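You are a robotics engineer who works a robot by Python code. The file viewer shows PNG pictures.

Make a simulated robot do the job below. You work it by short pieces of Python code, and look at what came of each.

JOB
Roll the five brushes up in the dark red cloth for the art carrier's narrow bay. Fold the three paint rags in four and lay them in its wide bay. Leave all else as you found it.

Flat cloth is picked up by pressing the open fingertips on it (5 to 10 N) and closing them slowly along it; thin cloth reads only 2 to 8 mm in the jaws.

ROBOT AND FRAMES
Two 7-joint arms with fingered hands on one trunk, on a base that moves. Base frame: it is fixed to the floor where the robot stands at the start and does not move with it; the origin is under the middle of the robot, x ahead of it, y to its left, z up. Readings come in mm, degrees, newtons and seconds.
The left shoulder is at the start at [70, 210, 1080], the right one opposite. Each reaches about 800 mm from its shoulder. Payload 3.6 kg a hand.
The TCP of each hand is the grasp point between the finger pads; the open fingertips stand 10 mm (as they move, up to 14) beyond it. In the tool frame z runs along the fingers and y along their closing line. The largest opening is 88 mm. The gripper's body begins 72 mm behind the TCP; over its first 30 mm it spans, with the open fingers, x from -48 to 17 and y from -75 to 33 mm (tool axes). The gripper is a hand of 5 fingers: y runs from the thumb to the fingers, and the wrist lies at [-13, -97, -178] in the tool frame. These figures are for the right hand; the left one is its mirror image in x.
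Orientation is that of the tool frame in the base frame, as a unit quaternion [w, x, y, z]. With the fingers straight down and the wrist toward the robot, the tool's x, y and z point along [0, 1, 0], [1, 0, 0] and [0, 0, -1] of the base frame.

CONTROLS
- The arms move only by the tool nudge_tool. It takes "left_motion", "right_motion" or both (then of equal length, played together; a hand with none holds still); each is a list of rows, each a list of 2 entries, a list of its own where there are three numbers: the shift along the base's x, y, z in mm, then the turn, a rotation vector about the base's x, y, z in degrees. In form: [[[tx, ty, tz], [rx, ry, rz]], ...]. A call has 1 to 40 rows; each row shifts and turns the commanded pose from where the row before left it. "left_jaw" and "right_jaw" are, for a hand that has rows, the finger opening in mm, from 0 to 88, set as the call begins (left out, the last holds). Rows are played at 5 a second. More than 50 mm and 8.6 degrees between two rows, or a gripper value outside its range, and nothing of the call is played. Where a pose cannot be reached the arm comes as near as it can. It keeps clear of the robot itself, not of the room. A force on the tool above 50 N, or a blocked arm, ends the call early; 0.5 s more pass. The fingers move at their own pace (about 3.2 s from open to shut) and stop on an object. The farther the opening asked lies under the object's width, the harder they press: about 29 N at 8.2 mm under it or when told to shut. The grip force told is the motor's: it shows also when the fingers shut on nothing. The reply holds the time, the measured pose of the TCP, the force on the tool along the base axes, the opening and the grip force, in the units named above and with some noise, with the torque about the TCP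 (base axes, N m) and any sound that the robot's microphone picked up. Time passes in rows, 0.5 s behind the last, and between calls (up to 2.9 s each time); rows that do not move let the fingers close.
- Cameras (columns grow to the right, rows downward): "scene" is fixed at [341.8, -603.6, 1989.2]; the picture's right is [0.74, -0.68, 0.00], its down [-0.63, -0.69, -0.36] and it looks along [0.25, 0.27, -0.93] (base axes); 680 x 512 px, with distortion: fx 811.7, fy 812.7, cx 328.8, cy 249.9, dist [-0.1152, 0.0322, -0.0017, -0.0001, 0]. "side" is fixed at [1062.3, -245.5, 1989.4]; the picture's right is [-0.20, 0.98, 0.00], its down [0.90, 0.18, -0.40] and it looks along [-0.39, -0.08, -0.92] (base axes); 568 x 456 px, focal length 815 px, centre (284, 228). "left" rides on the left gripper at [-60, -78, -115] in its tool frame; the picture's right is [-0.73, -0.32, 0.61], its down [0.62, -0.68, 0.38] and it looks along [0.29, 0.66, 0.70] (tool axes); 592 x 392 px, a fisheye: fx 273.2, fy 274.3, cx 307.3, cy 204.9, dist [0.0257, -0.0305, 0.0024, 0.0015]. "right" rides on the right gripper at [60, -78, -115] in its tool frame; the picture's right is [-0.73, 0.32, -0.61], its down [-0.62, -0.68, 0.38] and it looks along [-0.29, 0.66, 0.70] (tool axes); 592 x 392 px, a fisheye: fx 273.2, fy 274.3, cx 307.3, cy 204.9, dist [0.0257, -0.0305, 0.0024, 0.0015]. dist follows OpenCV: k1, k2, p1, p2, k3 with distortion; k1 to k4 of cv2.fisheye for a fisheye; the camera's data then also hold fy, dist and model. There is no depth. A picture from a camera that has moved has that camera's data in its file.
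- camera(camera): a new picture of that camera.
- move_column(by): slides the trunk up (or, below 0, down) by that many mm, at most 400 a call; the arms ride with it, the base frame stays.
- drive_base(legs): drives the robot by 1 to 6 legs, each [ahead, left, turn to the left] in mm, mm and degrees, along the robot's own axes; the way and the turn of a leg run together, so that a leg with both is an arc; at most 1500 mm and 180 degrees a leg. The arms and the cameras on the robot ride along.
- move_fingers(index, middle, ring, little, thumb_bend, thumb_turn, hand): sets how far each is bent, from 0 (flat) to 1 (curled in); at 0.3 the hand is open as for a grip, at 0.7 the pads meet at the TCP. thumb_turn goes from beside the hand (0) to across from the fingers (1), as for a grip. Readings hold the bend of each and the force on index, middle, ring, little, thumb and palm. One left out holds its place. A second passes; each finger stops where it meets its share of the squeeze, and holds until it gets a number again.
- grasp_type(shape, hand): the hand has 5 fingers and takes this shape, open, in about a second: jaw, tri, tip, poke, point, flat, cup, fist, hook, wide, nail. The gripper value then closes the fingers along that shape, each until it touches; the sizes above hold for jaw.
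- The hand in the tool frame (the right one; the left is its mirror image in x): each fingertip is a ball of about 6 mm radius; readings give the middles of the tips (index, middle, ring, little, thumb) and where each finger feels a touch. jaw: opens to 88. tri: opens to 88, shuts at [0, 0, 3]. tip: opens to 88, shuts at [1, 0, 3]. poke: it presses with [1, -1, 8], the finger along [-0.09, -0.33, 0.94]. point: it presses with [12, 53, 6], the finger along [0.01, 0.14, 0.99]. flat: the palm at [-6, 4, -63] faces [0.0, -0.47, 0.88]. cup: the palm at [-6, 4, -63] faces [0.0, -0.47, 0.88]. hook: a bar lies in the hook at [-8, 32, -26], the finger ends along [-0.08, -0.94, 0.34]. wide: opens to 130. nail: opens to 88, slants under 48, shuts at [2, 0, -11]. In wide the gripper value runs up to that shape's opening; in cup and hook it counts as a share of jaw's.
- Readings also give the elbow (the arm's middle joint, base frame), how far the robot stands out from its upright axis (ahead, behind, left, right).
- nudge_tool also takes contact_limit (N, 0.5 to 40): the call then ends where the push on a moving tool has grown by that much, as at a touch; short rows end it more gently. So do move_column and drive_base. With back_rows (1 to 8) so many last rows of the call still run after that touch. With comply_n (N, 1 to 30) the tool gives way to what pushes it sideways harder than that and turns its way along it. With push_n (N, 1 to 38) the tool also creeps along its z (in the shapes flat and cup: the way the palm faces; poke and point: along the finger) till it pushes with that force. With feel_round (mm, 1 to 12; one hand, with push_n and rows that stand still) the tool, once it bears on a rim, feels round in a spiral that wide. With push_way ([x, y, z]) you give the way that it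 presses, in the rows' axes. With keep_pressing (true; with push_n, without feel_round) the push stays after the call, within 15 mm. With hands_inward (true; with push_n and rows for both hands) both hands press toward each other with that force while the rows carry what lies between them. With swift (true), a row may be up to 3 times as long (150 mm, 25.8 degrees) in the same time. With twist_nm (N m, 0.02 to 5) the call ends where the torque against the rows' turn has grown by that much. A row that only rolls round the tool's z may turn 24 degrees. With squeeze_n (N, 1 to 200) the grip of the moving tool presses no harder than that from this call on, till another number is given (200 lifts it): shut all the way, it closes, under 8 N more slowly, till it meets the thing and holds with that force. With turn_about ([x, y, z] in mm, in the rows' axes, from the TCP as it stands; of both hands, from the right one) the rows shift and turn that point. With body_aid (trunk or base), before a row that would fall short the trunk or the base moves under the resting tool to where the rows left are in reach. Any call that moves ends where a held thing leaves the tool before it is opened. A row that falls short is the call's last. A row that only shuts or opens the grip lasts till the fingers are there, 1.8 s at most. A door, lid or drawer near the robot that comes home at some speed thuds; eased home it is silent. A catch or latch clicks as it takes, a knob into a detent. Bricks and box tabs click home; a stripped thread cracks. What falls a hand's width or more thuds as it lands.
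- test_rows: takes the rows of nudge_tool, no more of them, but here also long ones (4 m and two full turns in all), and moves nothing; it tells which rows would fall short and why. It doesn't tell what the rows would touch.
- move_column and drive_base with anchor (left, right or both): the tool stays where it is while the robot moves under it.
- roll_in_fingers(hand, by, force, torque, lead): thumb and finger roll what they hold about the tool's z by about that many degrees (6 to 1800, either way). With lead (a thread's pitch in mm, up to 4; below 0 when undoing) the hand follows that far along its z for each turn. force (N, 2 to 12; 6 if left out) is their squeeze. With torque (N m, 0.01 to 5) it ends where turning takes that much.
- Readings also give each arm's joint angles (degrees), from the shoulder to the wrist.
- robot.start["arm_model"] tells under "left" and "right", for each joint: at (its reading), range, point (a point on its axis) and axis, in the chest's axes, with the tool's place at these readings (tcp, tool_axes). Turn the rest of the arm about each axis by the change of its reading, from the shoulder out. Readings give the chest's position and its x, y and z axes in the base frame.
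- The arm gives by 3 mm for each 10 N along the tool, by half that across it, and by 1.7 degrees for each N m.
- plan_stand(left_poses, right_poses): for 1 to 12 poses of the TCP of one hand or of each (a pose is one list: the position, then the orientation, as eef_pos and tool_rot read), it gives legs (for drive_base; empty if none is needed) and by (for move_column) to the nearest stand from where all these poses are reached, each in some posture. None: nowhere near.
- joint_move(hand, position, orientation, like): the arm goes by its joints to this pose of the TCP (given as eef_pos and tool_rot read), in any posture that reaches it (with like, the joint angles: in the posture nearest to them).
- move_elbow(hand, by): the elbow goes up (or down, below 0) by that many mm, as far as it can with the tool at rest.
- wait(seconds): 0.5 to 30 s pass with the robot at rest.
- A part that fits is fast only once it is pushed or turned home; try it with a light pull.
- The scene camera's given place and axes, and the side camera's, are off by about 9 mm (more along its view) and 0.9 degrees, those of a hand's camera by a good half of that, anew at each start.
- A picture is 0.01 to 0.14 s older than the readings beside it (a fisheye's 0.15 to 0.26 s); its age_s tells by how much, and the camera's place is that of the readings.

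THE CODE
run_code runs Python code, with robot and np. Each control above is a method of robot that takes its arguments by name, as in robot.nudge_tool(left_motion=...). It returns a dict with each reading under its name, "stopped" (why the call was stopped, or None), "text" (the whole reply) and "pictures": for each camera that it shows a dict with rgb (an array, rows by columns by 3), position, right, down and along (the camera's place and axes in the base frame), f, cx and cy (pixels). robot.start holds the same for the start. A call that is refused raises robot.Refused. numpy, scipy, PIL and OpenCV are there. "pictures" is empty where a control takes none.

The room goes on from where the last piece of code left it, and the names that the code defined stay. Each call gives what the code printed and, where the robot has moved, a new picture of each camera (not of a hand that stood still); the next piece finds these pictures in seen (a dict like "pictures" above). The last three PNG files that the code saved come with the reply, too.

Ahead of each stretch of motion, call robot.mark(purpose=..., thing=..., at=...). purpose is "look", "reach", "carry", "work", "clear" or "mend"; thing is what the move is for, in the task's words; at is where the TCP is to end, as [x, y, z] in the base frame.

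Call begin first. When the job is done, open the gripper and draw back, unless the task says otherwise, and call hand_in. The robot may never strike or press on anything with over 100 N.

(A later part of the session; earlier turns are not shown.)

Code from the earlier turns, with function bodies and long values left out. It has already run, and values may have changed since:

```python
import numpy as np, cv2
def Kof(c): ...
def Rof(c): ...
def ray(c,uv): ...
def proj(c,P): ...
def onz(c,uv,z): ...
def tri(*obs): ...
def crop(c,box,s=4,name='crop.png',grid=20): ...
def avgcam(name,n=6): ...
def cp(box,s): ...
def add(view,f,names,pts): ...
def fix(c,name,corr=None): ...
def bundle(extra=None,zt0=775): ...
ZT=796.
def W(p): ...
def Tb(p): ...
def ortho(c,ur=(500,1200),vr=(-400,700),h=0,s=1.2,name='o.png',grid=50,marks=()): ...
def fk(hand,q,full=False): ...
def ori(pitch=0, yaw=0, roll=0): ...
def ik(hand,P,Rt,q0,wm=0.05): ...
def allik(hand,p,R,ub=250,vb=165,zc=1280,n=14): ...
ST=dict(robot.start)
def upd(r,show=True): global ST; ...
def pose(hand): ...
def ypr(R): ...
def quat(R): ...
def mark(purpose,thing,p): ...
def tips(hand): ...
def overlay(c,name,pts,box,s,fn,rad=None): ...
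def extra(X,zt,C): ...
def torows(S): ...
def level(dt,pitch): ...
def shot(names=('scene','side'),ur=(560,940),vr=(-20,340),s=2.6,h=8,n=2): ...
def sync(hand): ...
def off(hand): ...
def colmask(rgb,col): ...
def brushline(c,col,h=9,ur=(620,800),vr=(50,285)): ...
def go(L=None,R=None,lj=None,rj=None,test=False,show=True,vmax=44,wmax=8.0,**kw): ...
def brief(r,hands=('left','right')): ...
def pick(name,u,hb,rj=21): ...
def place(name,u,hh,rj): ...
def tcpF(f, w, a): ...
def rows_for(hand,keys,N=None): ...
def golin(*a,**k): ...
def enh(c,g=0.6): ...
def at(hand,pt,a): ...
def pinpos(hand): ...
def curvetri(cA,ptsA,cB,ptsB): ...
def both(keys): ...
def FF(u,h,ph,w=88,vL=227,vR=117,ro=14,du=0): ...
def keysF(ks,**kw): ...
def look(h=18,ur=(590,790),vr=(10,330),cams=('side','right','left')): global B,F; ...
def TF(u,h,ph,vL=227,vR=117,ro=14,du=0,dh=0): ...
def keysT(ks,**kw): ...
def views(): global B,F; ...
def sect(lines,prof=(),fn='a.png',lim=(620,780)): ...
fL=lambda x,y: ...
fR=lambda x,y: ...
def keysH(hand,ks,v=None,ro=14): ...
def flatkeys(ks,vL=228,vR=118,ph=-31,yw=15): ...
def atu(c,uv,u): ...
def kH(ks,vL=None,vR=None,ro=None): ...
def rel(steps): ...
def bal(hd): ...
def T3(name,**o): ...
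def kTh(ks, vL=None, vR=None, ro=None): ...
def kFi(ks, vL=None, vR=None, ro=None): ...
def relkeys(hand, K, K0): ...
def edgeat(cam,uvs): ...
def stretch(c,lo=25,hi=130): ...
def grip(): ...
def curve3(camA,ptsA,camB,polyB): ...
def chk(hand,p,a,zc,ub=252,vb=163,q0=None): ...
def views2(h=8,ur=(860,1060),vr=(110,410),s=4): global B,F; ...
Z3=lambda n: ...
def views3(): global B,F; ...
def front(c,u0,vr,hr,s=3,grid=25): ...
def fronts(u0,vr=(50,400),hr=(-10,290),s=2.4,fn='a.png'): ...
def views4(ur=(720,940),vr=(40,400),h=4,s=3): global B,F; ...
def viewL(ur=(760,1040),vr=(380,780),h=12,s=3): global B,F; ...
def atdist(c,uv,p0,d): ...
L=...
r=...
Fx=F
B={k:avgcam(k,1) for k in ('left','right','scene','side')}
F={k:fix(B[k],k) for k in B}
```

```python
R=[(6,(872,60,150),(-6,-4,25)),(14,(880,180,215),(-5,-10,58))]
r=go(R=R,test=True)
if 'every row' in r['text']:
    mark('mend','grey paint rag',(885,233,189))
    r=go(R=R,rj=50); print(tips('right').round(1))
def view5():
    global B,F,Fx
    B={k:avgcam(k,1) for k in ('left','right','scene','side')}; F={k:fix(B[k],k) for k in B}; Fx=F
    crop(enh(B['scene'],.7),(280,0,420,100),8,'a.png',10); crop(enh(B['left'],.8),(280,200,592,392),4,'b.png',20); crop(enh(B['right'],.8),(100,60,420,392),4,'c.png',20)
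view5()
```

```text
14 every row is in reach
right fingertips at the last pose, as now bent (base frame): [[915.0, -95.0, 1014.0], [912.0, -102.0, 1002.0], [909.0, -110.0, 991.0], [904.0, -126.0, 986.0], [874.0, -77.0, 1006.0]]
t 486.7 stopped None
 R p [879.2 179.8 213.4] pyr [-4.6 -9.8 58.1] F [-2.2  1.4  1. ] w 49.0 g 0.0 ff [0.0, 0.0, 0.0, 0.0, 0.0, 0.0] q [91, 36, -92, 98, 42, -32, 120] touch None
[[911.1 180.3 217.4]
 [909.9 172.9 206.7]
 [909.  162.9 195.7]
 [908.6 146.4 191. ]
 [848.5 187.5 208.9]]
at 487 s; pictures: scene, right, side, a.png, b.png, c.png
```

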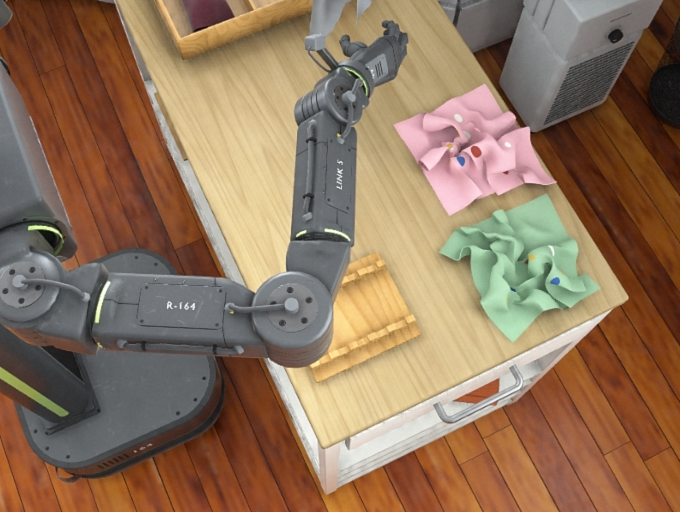

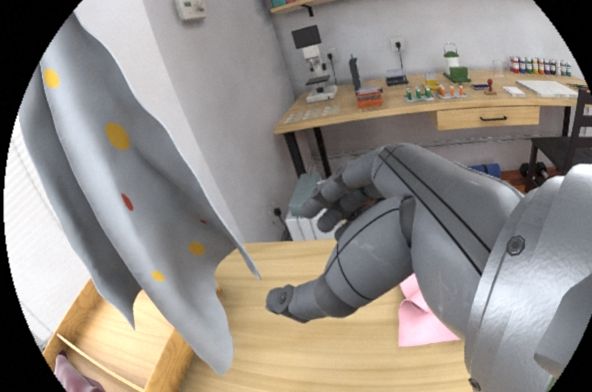

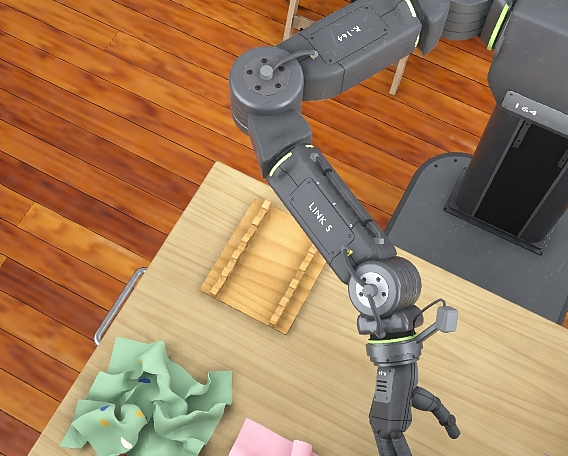

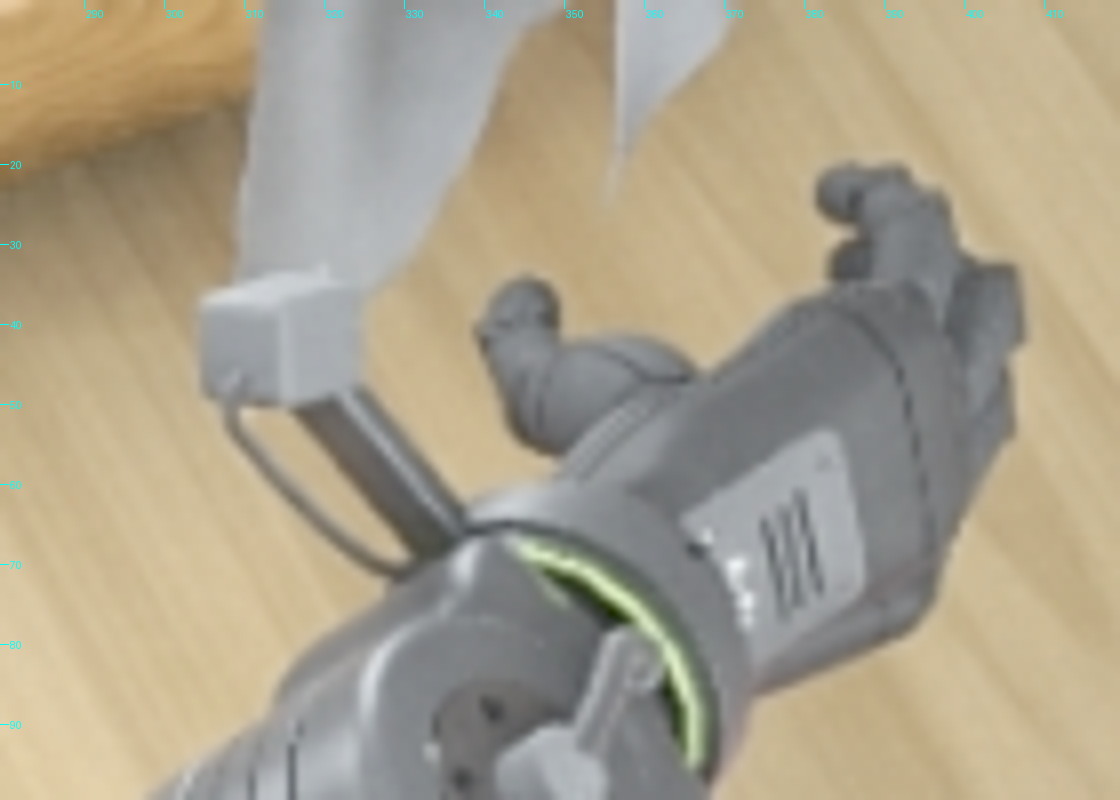

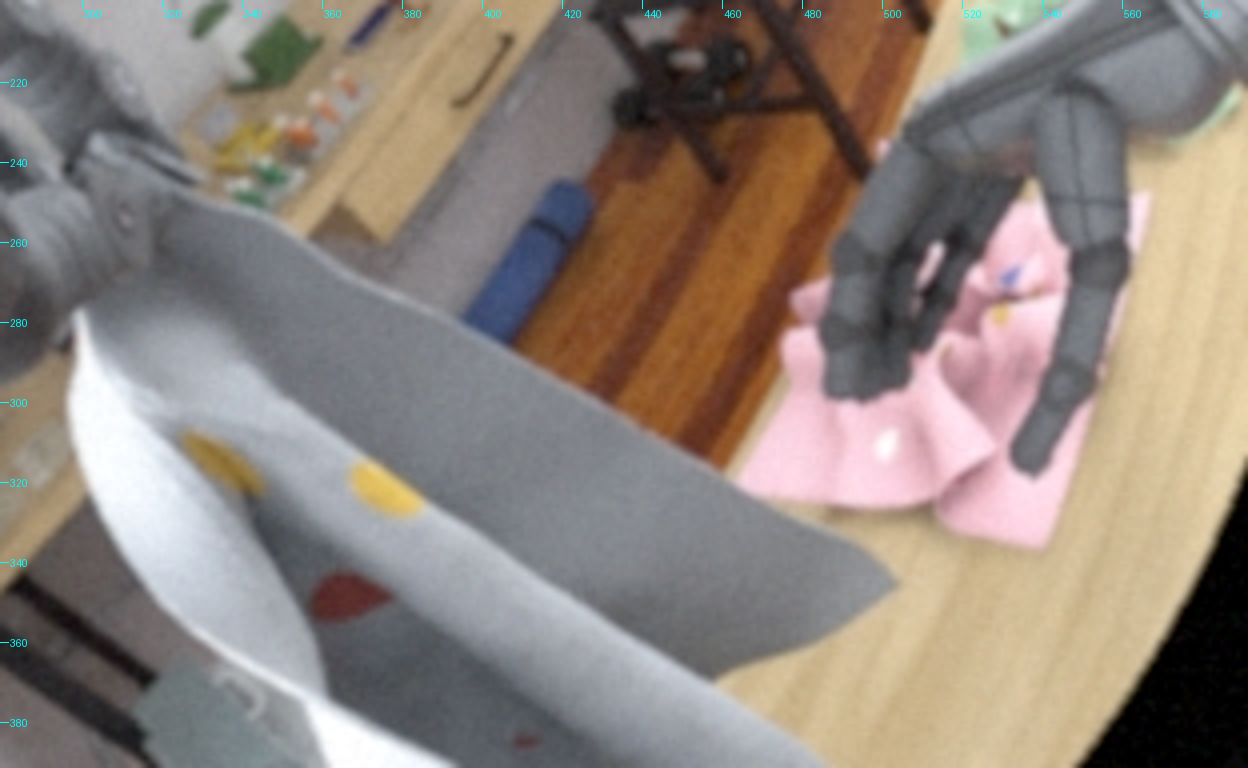

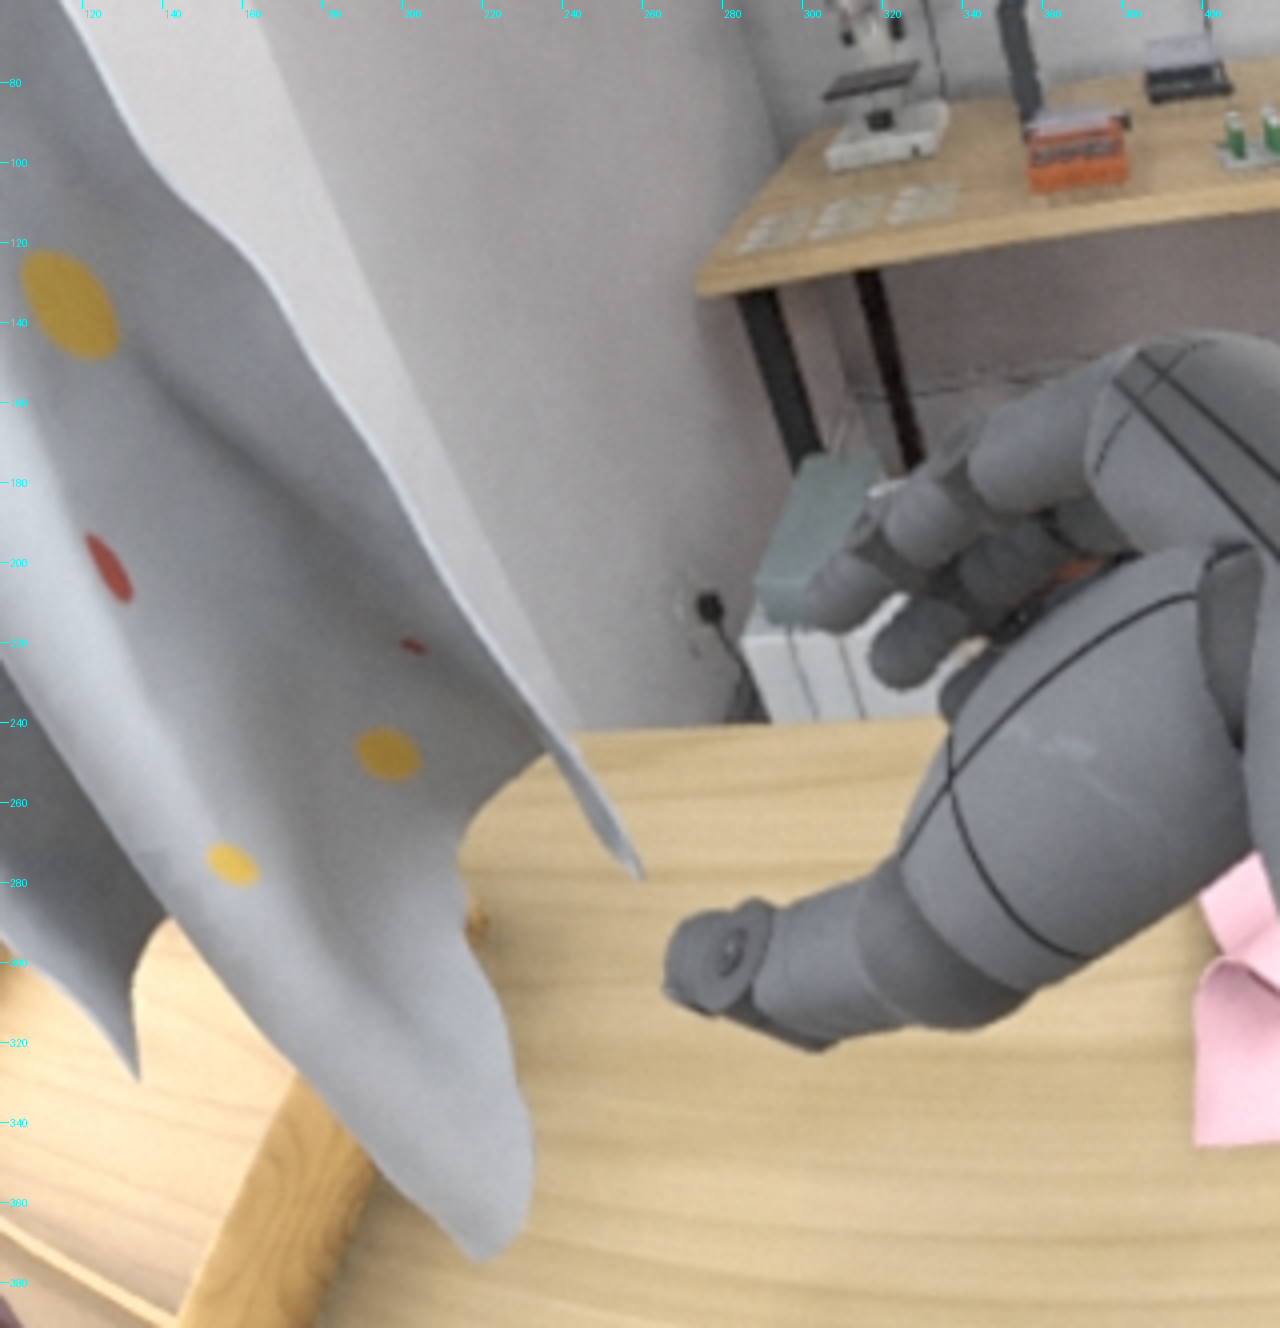

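```python
T3('D',left=(504.5,345),scene=(355.5,26),right=(260,279.5))
print(curve3(F['left'],[(484,360),(470,364),(458,368)],F['scene'],[(355.5,26),(358,17),(362,12),(370,4),(371,0)]))
print(curve3(F['left'],[(494,336),(463,322)],F['right'],[(260,279.5),(237,243),(210,203),(190,168),(163,126)]))
R=[(6,(892,232,193),(-5,-22,58))]
r=go(R=R,test=True)
if 'every row' in r['text']:
    r=go(R=R,rj=34); view5()
```

```text
D [880.9 217.4 185.2] [1.4, 1.4, 2.4]
Traceback (most recent call last):
  File "code208", line 2, in <module>
    print(curve3(F['left'],[(484,360),(470,364),(458,368)],F['scene'],[(355.5,26),(358,17),(362,12),(370,4),(371,0)]))
          ~~~~~~^^^^^^^^^^^^^^^^^^^^^^^^^^^^^^^^^^^^^^^^^^^^^^^^^^^^^^^^^^^^^^^^^^^^^^^^^^^^^^^^^^^^^^^^^^^^^^^^^^^^^
  File "code155", line 4, in curve3
    oA=np.array(F[camA]['position']);oB=np.array(F[camB]['position']);DB=ray(F[camB],PB); out=[]
                ~^^^^^^
TypeError: unhashable type: 'dict'
at 487 s; pictures: none, as the robot has not moved
```

```python
print(curve3('left',[(484,360),(470,364),(458,368)],'scene',[(355.5,26),(358,17),(362,12),(370,4),(371,0)]))
print(curve3('left',[(494,336),(463,322)],'right',[(260,279.5),(237,243),(210,203),(190,168),(163,126)]))
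R=[(6,(892,231,196),(-5,-22,58))]
r=go(R=R,test=True)
if 'every row' in r['text']:
    r=go(R=R,rj=34); view5()
```

```text
(484, 360) -> [361.  14.] [900.9 237.6 179. ] gap 0.1
(470, 364) -> [367.   7.] [916.9 246.8 176.8] gap 0.0
(458, 368) -> [371.   0.] [928.9 256.4 176.9] gap 0.1
[[900.9 237.6 179. ]
 [916.9 246.8 176.8]
 [928.9 256.4 176.9]]
(494, 336) -> [237. 243.] [881.4 222.4 218.5] gap 0.0
(463, 322) -> [193. 173.] [890.7 235.4 266.1] gap 0.0
[[881.4 222.4 218.5]
 [890.7 235.4 266.1]]
6 every row is in reach
right fingertips at the last pose, as now bent (base frame): [[947.0, -60.0, 996.0], [943.0, -66.0, 984.0], [938.0, -74.0, 973.0], [929.0, -88.0, 968.0], [897.0, -22.0, 986.0]]
t 488.4 stopped None
 R p [890.5 231.4 194.8] pyr [ -4.5 -21.5  57.7] F [-2.8  0.1  1.2] w 34.6 g 0.1 ff [0.1, 0.1, 0.0, 0.1, 0.1, 0.1] q [86, 24, -89, 95, 26, -50, 135] touch None
at 488 s; pictures: scene, right, side, a.png, b.png, c.png
```

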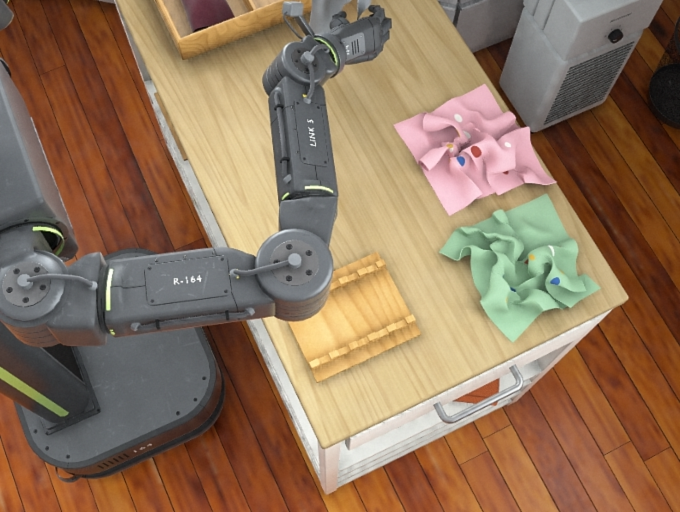

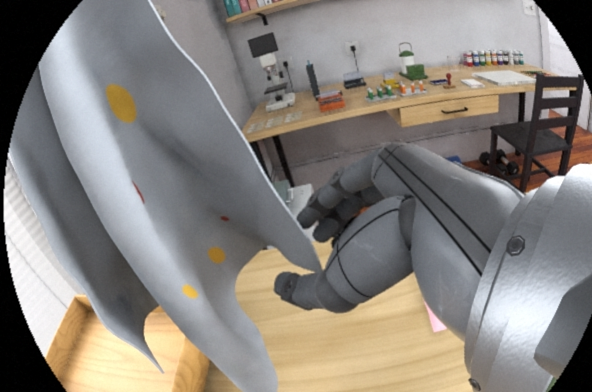

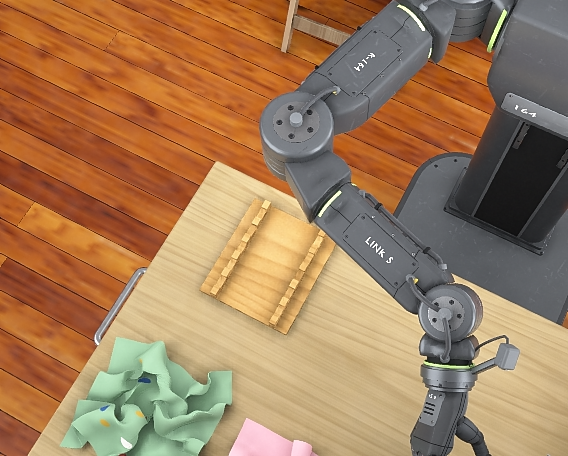

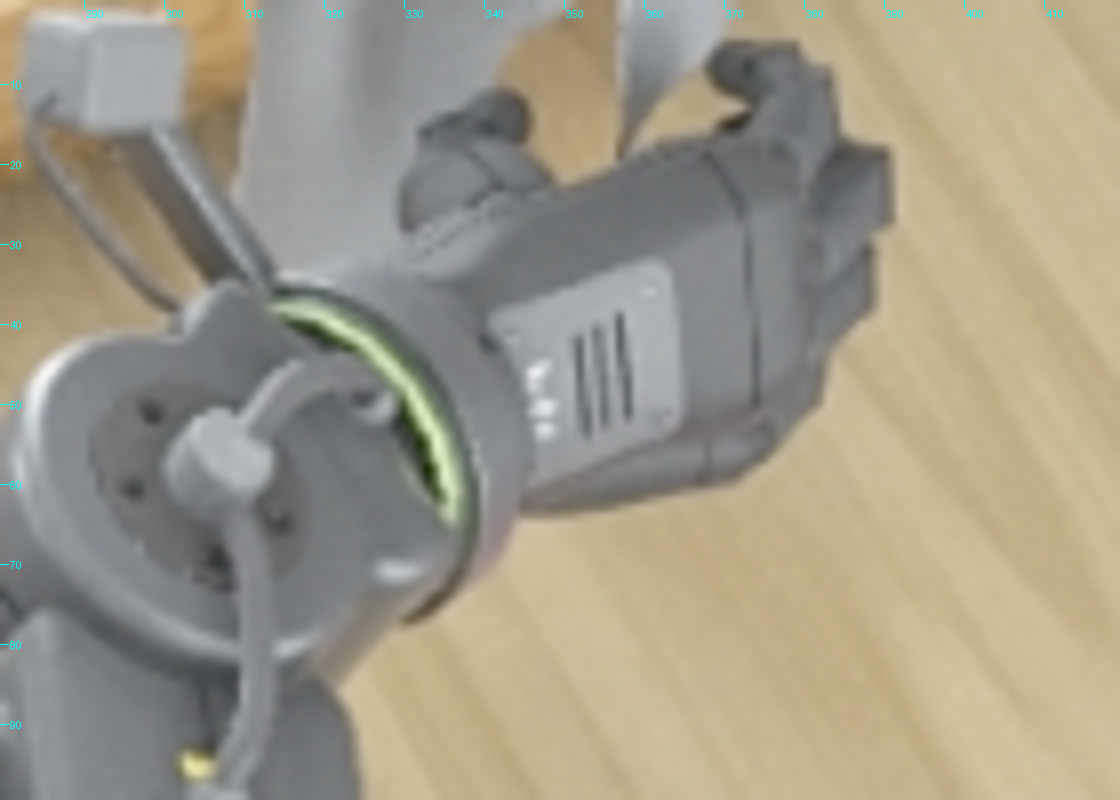

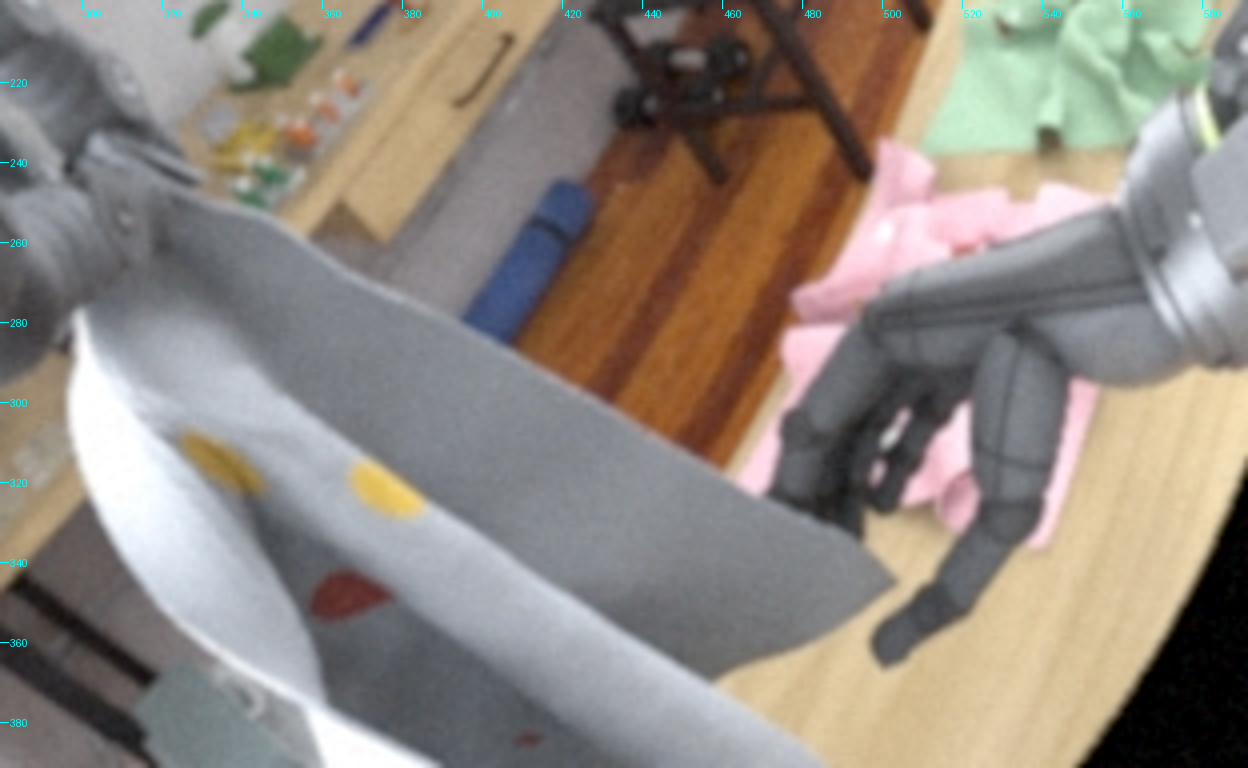

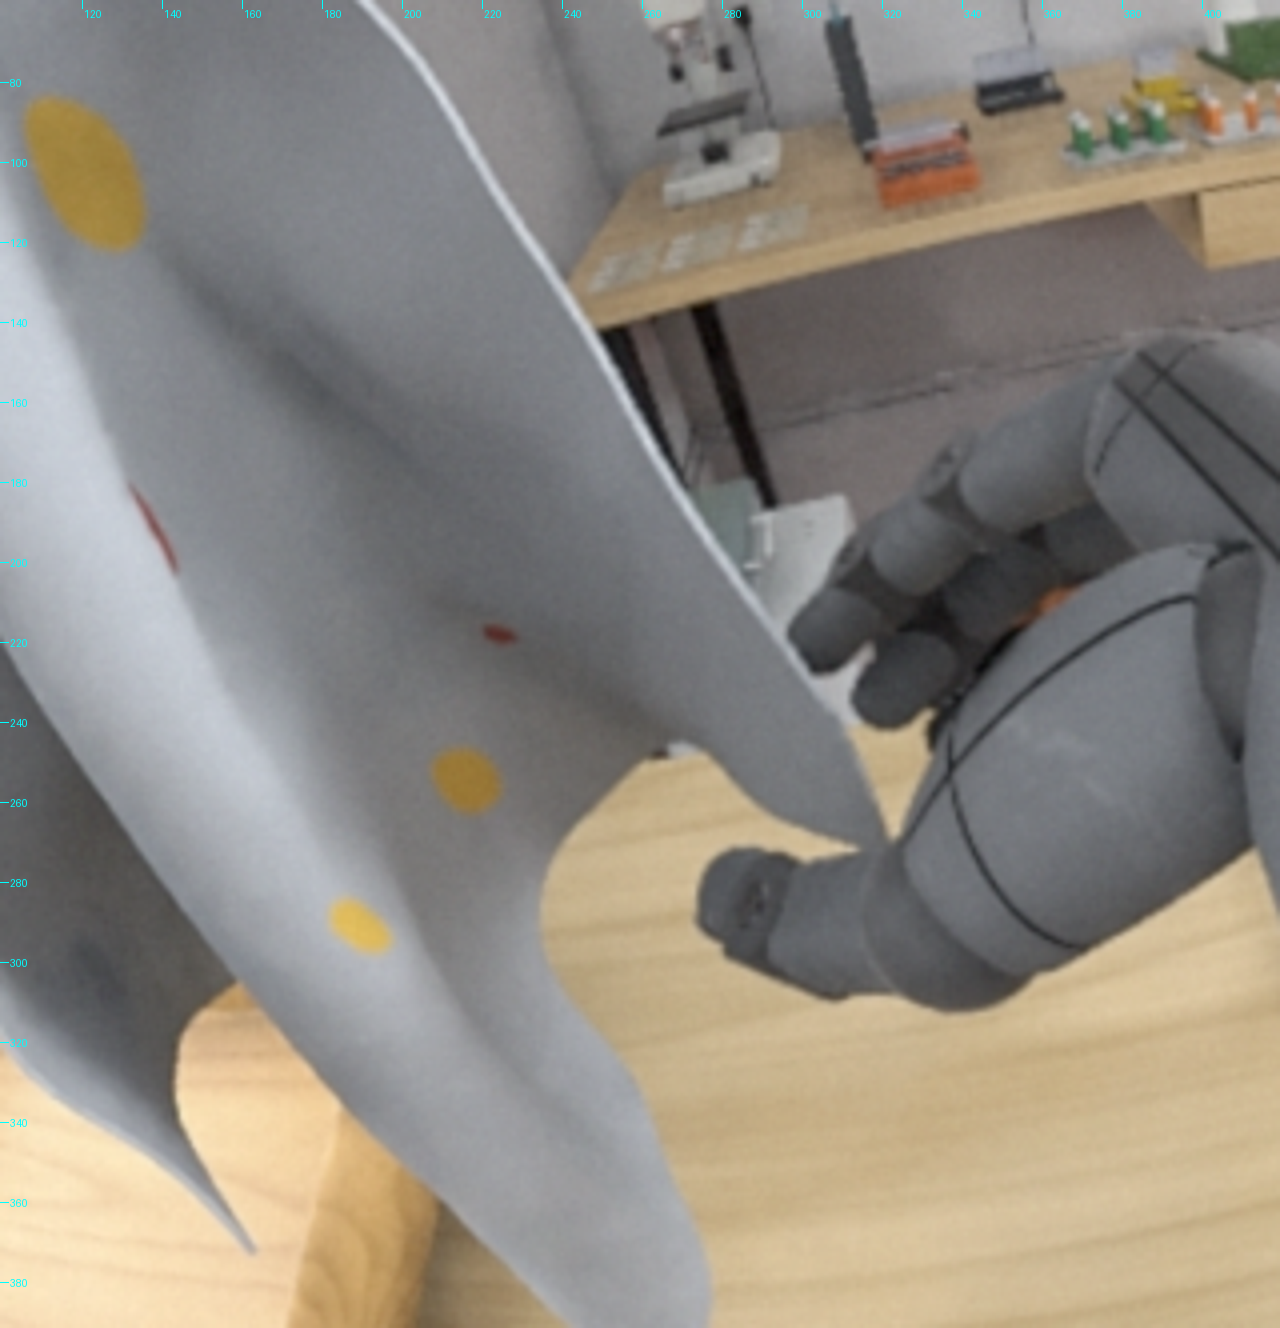

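```python
r=go(R=[(7,(892,231,196),(-5,-22,58))],rj=0); grip()
L=[(5,(870,312,385),(-37,-26,-8)),(12,(830,335,325),(-35,-10,-20)),(17,(800,338,292),(-34,0,-25))]
R=[(5,(868,185,215),(-14,-14,42)),(12,(830,122,272),(-28,-4,16)),(17,(800,110,292),(-34,0,5))]
for k in range(3): print(np.linalg.norm(np.array(L[k][1])-R[k][1]))
r=go(L=L,R=R,test=True)
if 'every row' in r['text'] and ST['right_gripper_force']>15:
    mark('mend','grey paint rag',(800,110,292))
    r=go(L=L,R=R); grip(); views3(); fronts(815,hr=(-10,320),fn='b.png')
```

```text
t 492.0 stopped None
 R p [890.5 231.2 194.9] pyr [ -4.5 -21.5  57.7] F [-2.5  0.3  2.5] w 0.0 g 29.4 ff [0.1, 0.0, 0.1, 0.0, 0.0, 0.0] q [86, 24, -89, 95, 26, -50, 135] touch None
left 10.8 [[-6.3, 11.6, 4.9], [10.2, 0.6, 0.9], [23.2, -0.2, -0.1], [-3.0, 3.0, -0.8]]
right 9.9 [[5.0, 3.0, 4.5], [-9.2, -2.1, 3.0], [-23.1, -0.9, -0.3], [0.4, -5.6, 2.9]]
212.2098018471343
219.49487465542333
228.0
17 every row is in reach
left fingertips at the last pose, as now bent (base frame): [[871.0, 75.0, 1093.0], [870.0, 93.0, 1084.0], [875.0, 104.0, 1080.0], [879.0, 119.0, 1084.0], [865.0, 83.0, 1092.0]]
right fingertips at the last pose, as now bent (base frame): [[802.0, -129.0, 1085.0], [794.0, -141.0, 1082.0], [789.0, -154.0, 1084.0], [781.0, -166.0, 1092.0], [793.0, -131.0, 1081.0]]
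t 495.9 stopped None
 L p [799.1 338.8 291.6] pyr [-33.5  -0.2 -24.9] F [ 1.5 -4.1  0.3] w 0.0 g 29.5 ff [0.1, 0.0, 0.1, 0.0, 0.1, 0.0] q [79, 67, -61, 126, 47, -50, 72] touch None
 R p [799.3 111.2 291. ] pyr [-33.8  -0.3   5.1] F [-0.4  2.6 -0.5] w 0.0 g 29.6 ff [0.0, 0.0, 0.0, 0.0, 0.1, 0.0] q [123, 35, -107, 123, 41, -75, 102] touch None
left 9.6 [[-6.3, 11.6, 4.9], [10.2, 0.6, 0.9], [23.2, -0.2, -0.1], [-3.3, 4.6, -0.9]]
right 9.0 [[6.0, 2.1, 3.8], [-8.6, -1.2, 3.8], [-23.1, -0.9, -0.3], [-1.0, -3.2, 2.0]]
at 497 s; pictures: scene, right, left, side, c.png, a.png, b.png
```

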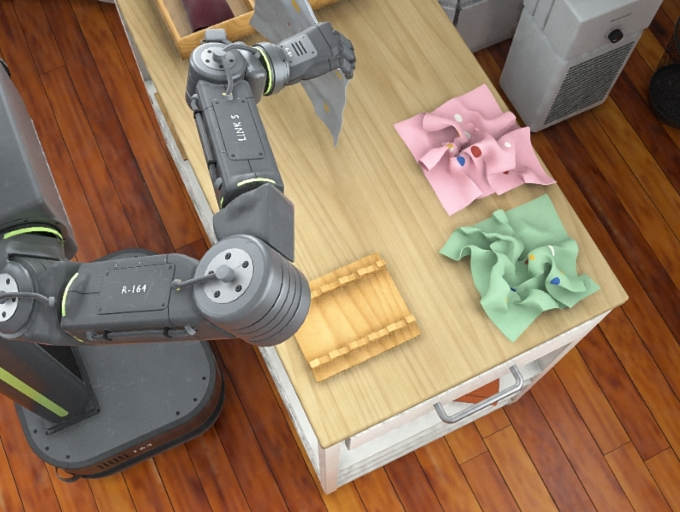

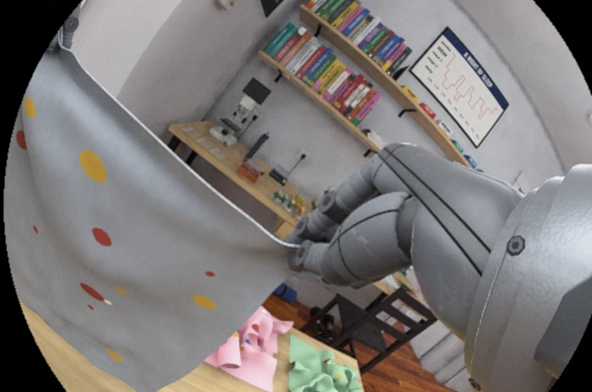

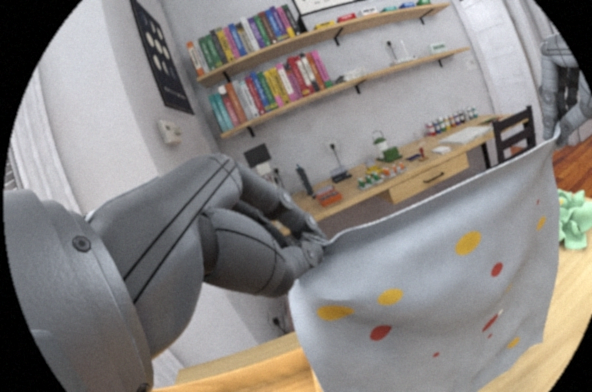

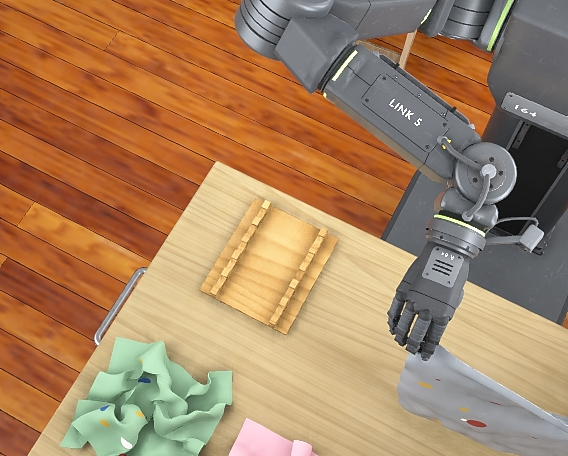

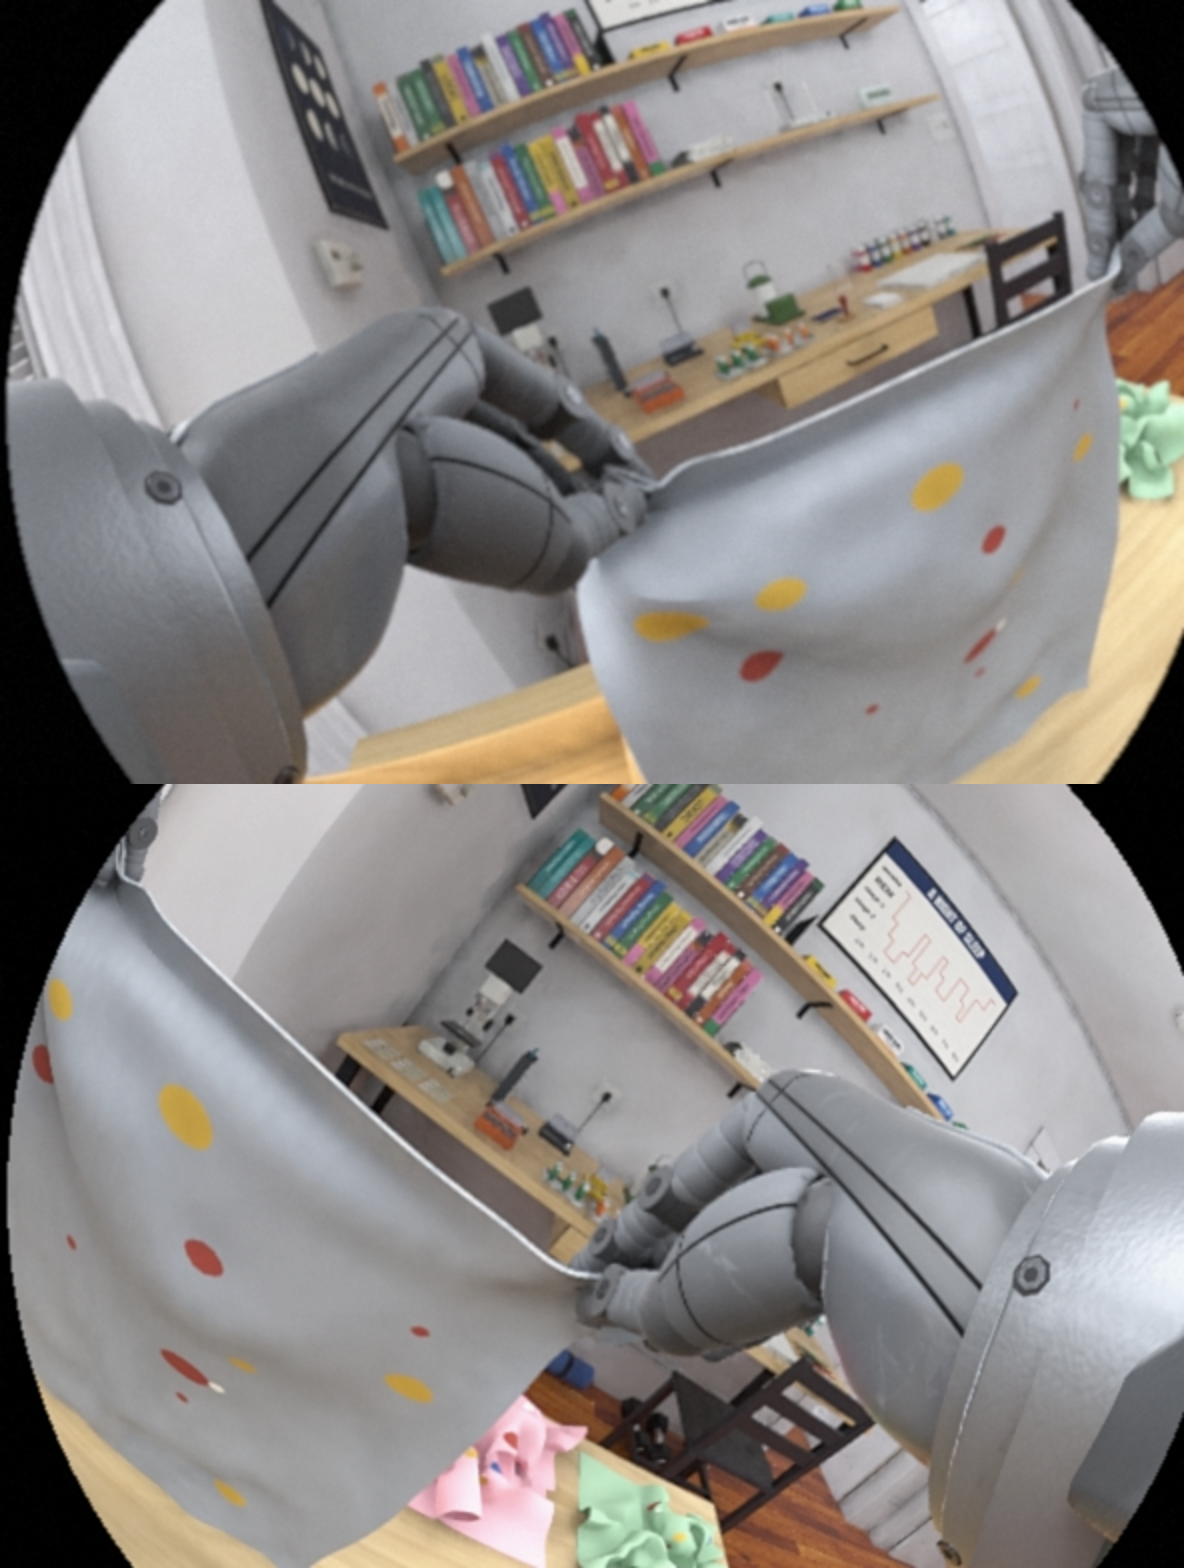

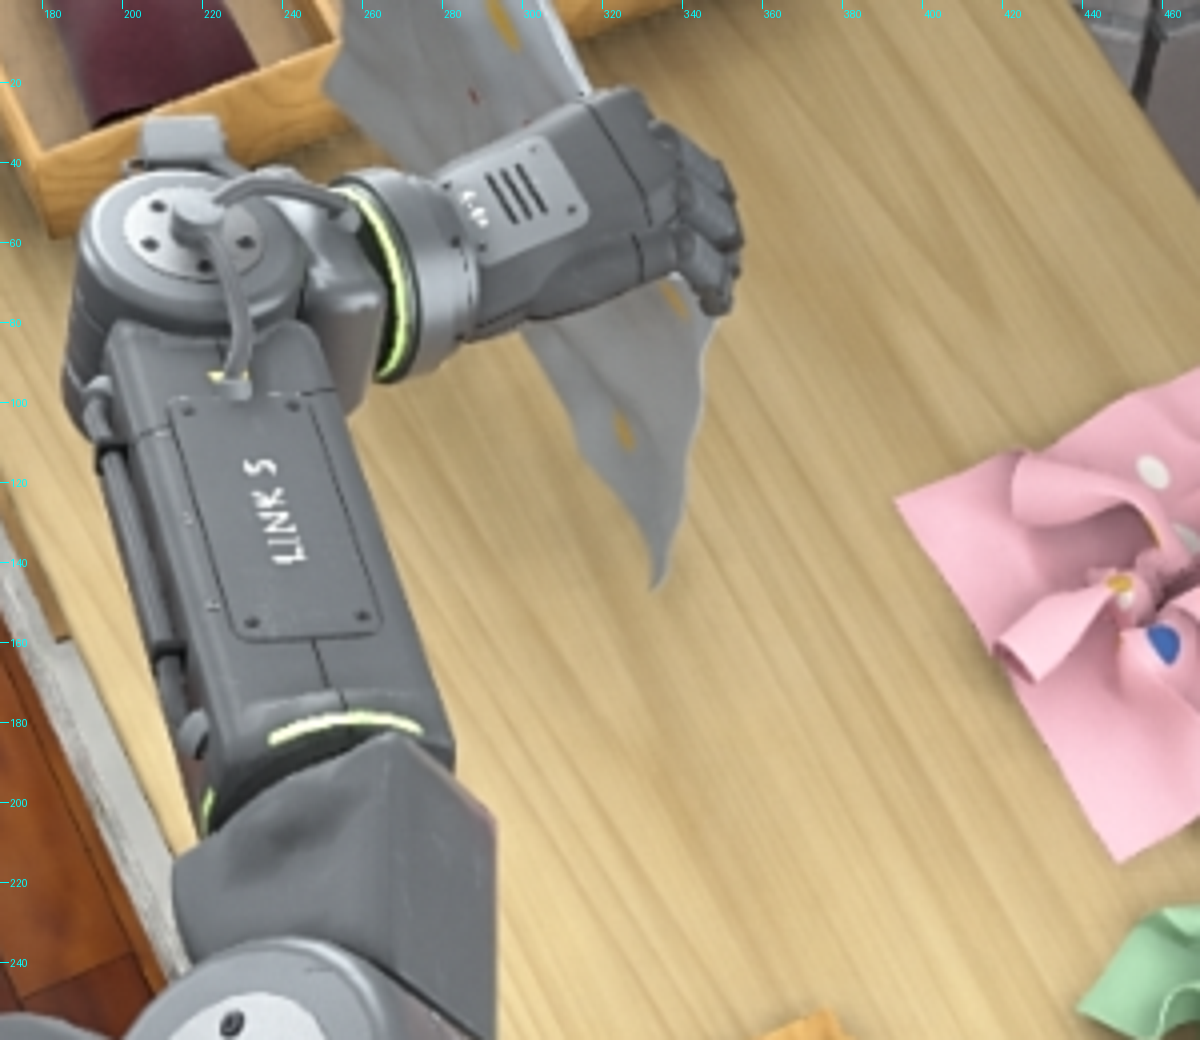

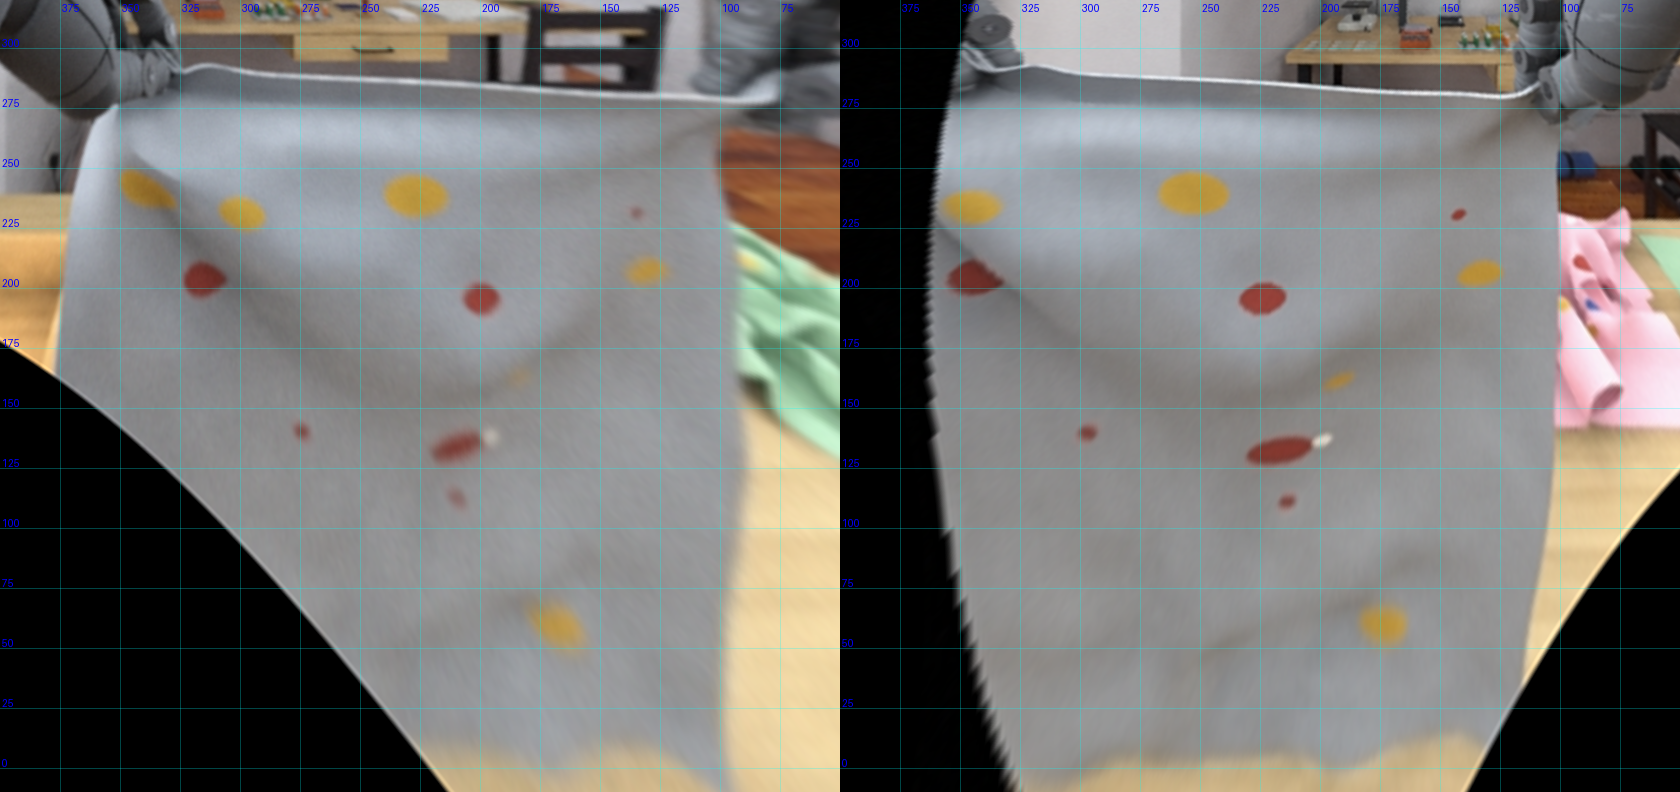

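```python
VL,VR=316,91
ks=[(6,760,292,-38),(8,785,268,-35),(11,840,215,-26),(14,878,168,-21),(17,884,125,-19),(20,858,82,-19),(23,812,48,-20)]
rl=[-22,-22,-20,-18,-16,-14,-12]
L=[(k,(u,VL,h),(p,0,ro)) for (k,u,h,p),ro in zip(ks,rl)]; R=[(k,(u,VR,h),(p,0,4)) for k,u,h,p in ks]
r=go(L=L,R=R,test=True)
if 'every row' in r['text']:
    mark('work','grey paint rag',(812,VL,48))
    r=go(L=L,R=R); grip(); views4((740,960),h=6)
```

```text
23 every row is in reach
left fingertips at the last pose, as now bent (base frame): [[878.0, 50.0, 845.0], [874.0, 70.0, 842.0], [877.0, 82.0, 840.0], [880.0, 96.0, 847.0], [871.0, 58.0, 847.0]]
right fingertips at the last pose, as now bent (base frame): [[807.0, -149.0, 840.0], [800.0, -163.0, 838.0], [795.0, -176.0, 841.0], [788.0, -188.0, 850.0], [799.0, -154.0, 839.0]]
t 502.5 stopped None
 L p [810.6 316.6  48.5] pyr [-19.5  -0.1 -12. ] F [ 0.5 -2.8  1.1] w 0.0 g 29.8 ff [0.0, 0.0, 0.1, 0.0, 0.0, 0.1] q [59, 55, -76, 118, 18, -56, 81] touch None
 R p [811.1  91.7  47.1] pyr [-20.   -0.4   4.3] F [0.2 2.1 0. ] w 0.0 g 29.0 ff [0.0, 0.1, 0.0, 0.0, 0.0, 0.0] q [98, 32, -120, 115, 21, -67, 113] touch None
left 9.6 [[-6.3, 11.6, 4.9], [10.2, 0.6, 0.9], [23.2, -0.2, -0.1], [-3.3, 4.6, -0.9]]
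right 9.2 [[5.6, 2.7, 4.6], [-9.6, -1.2, 4.3], [-23.1, -0.9, -0.3], [-1.0, -3.2, 2.0]]
at 503 s; pictures: scene, right, left, side, c.png, b.png, a.png
```

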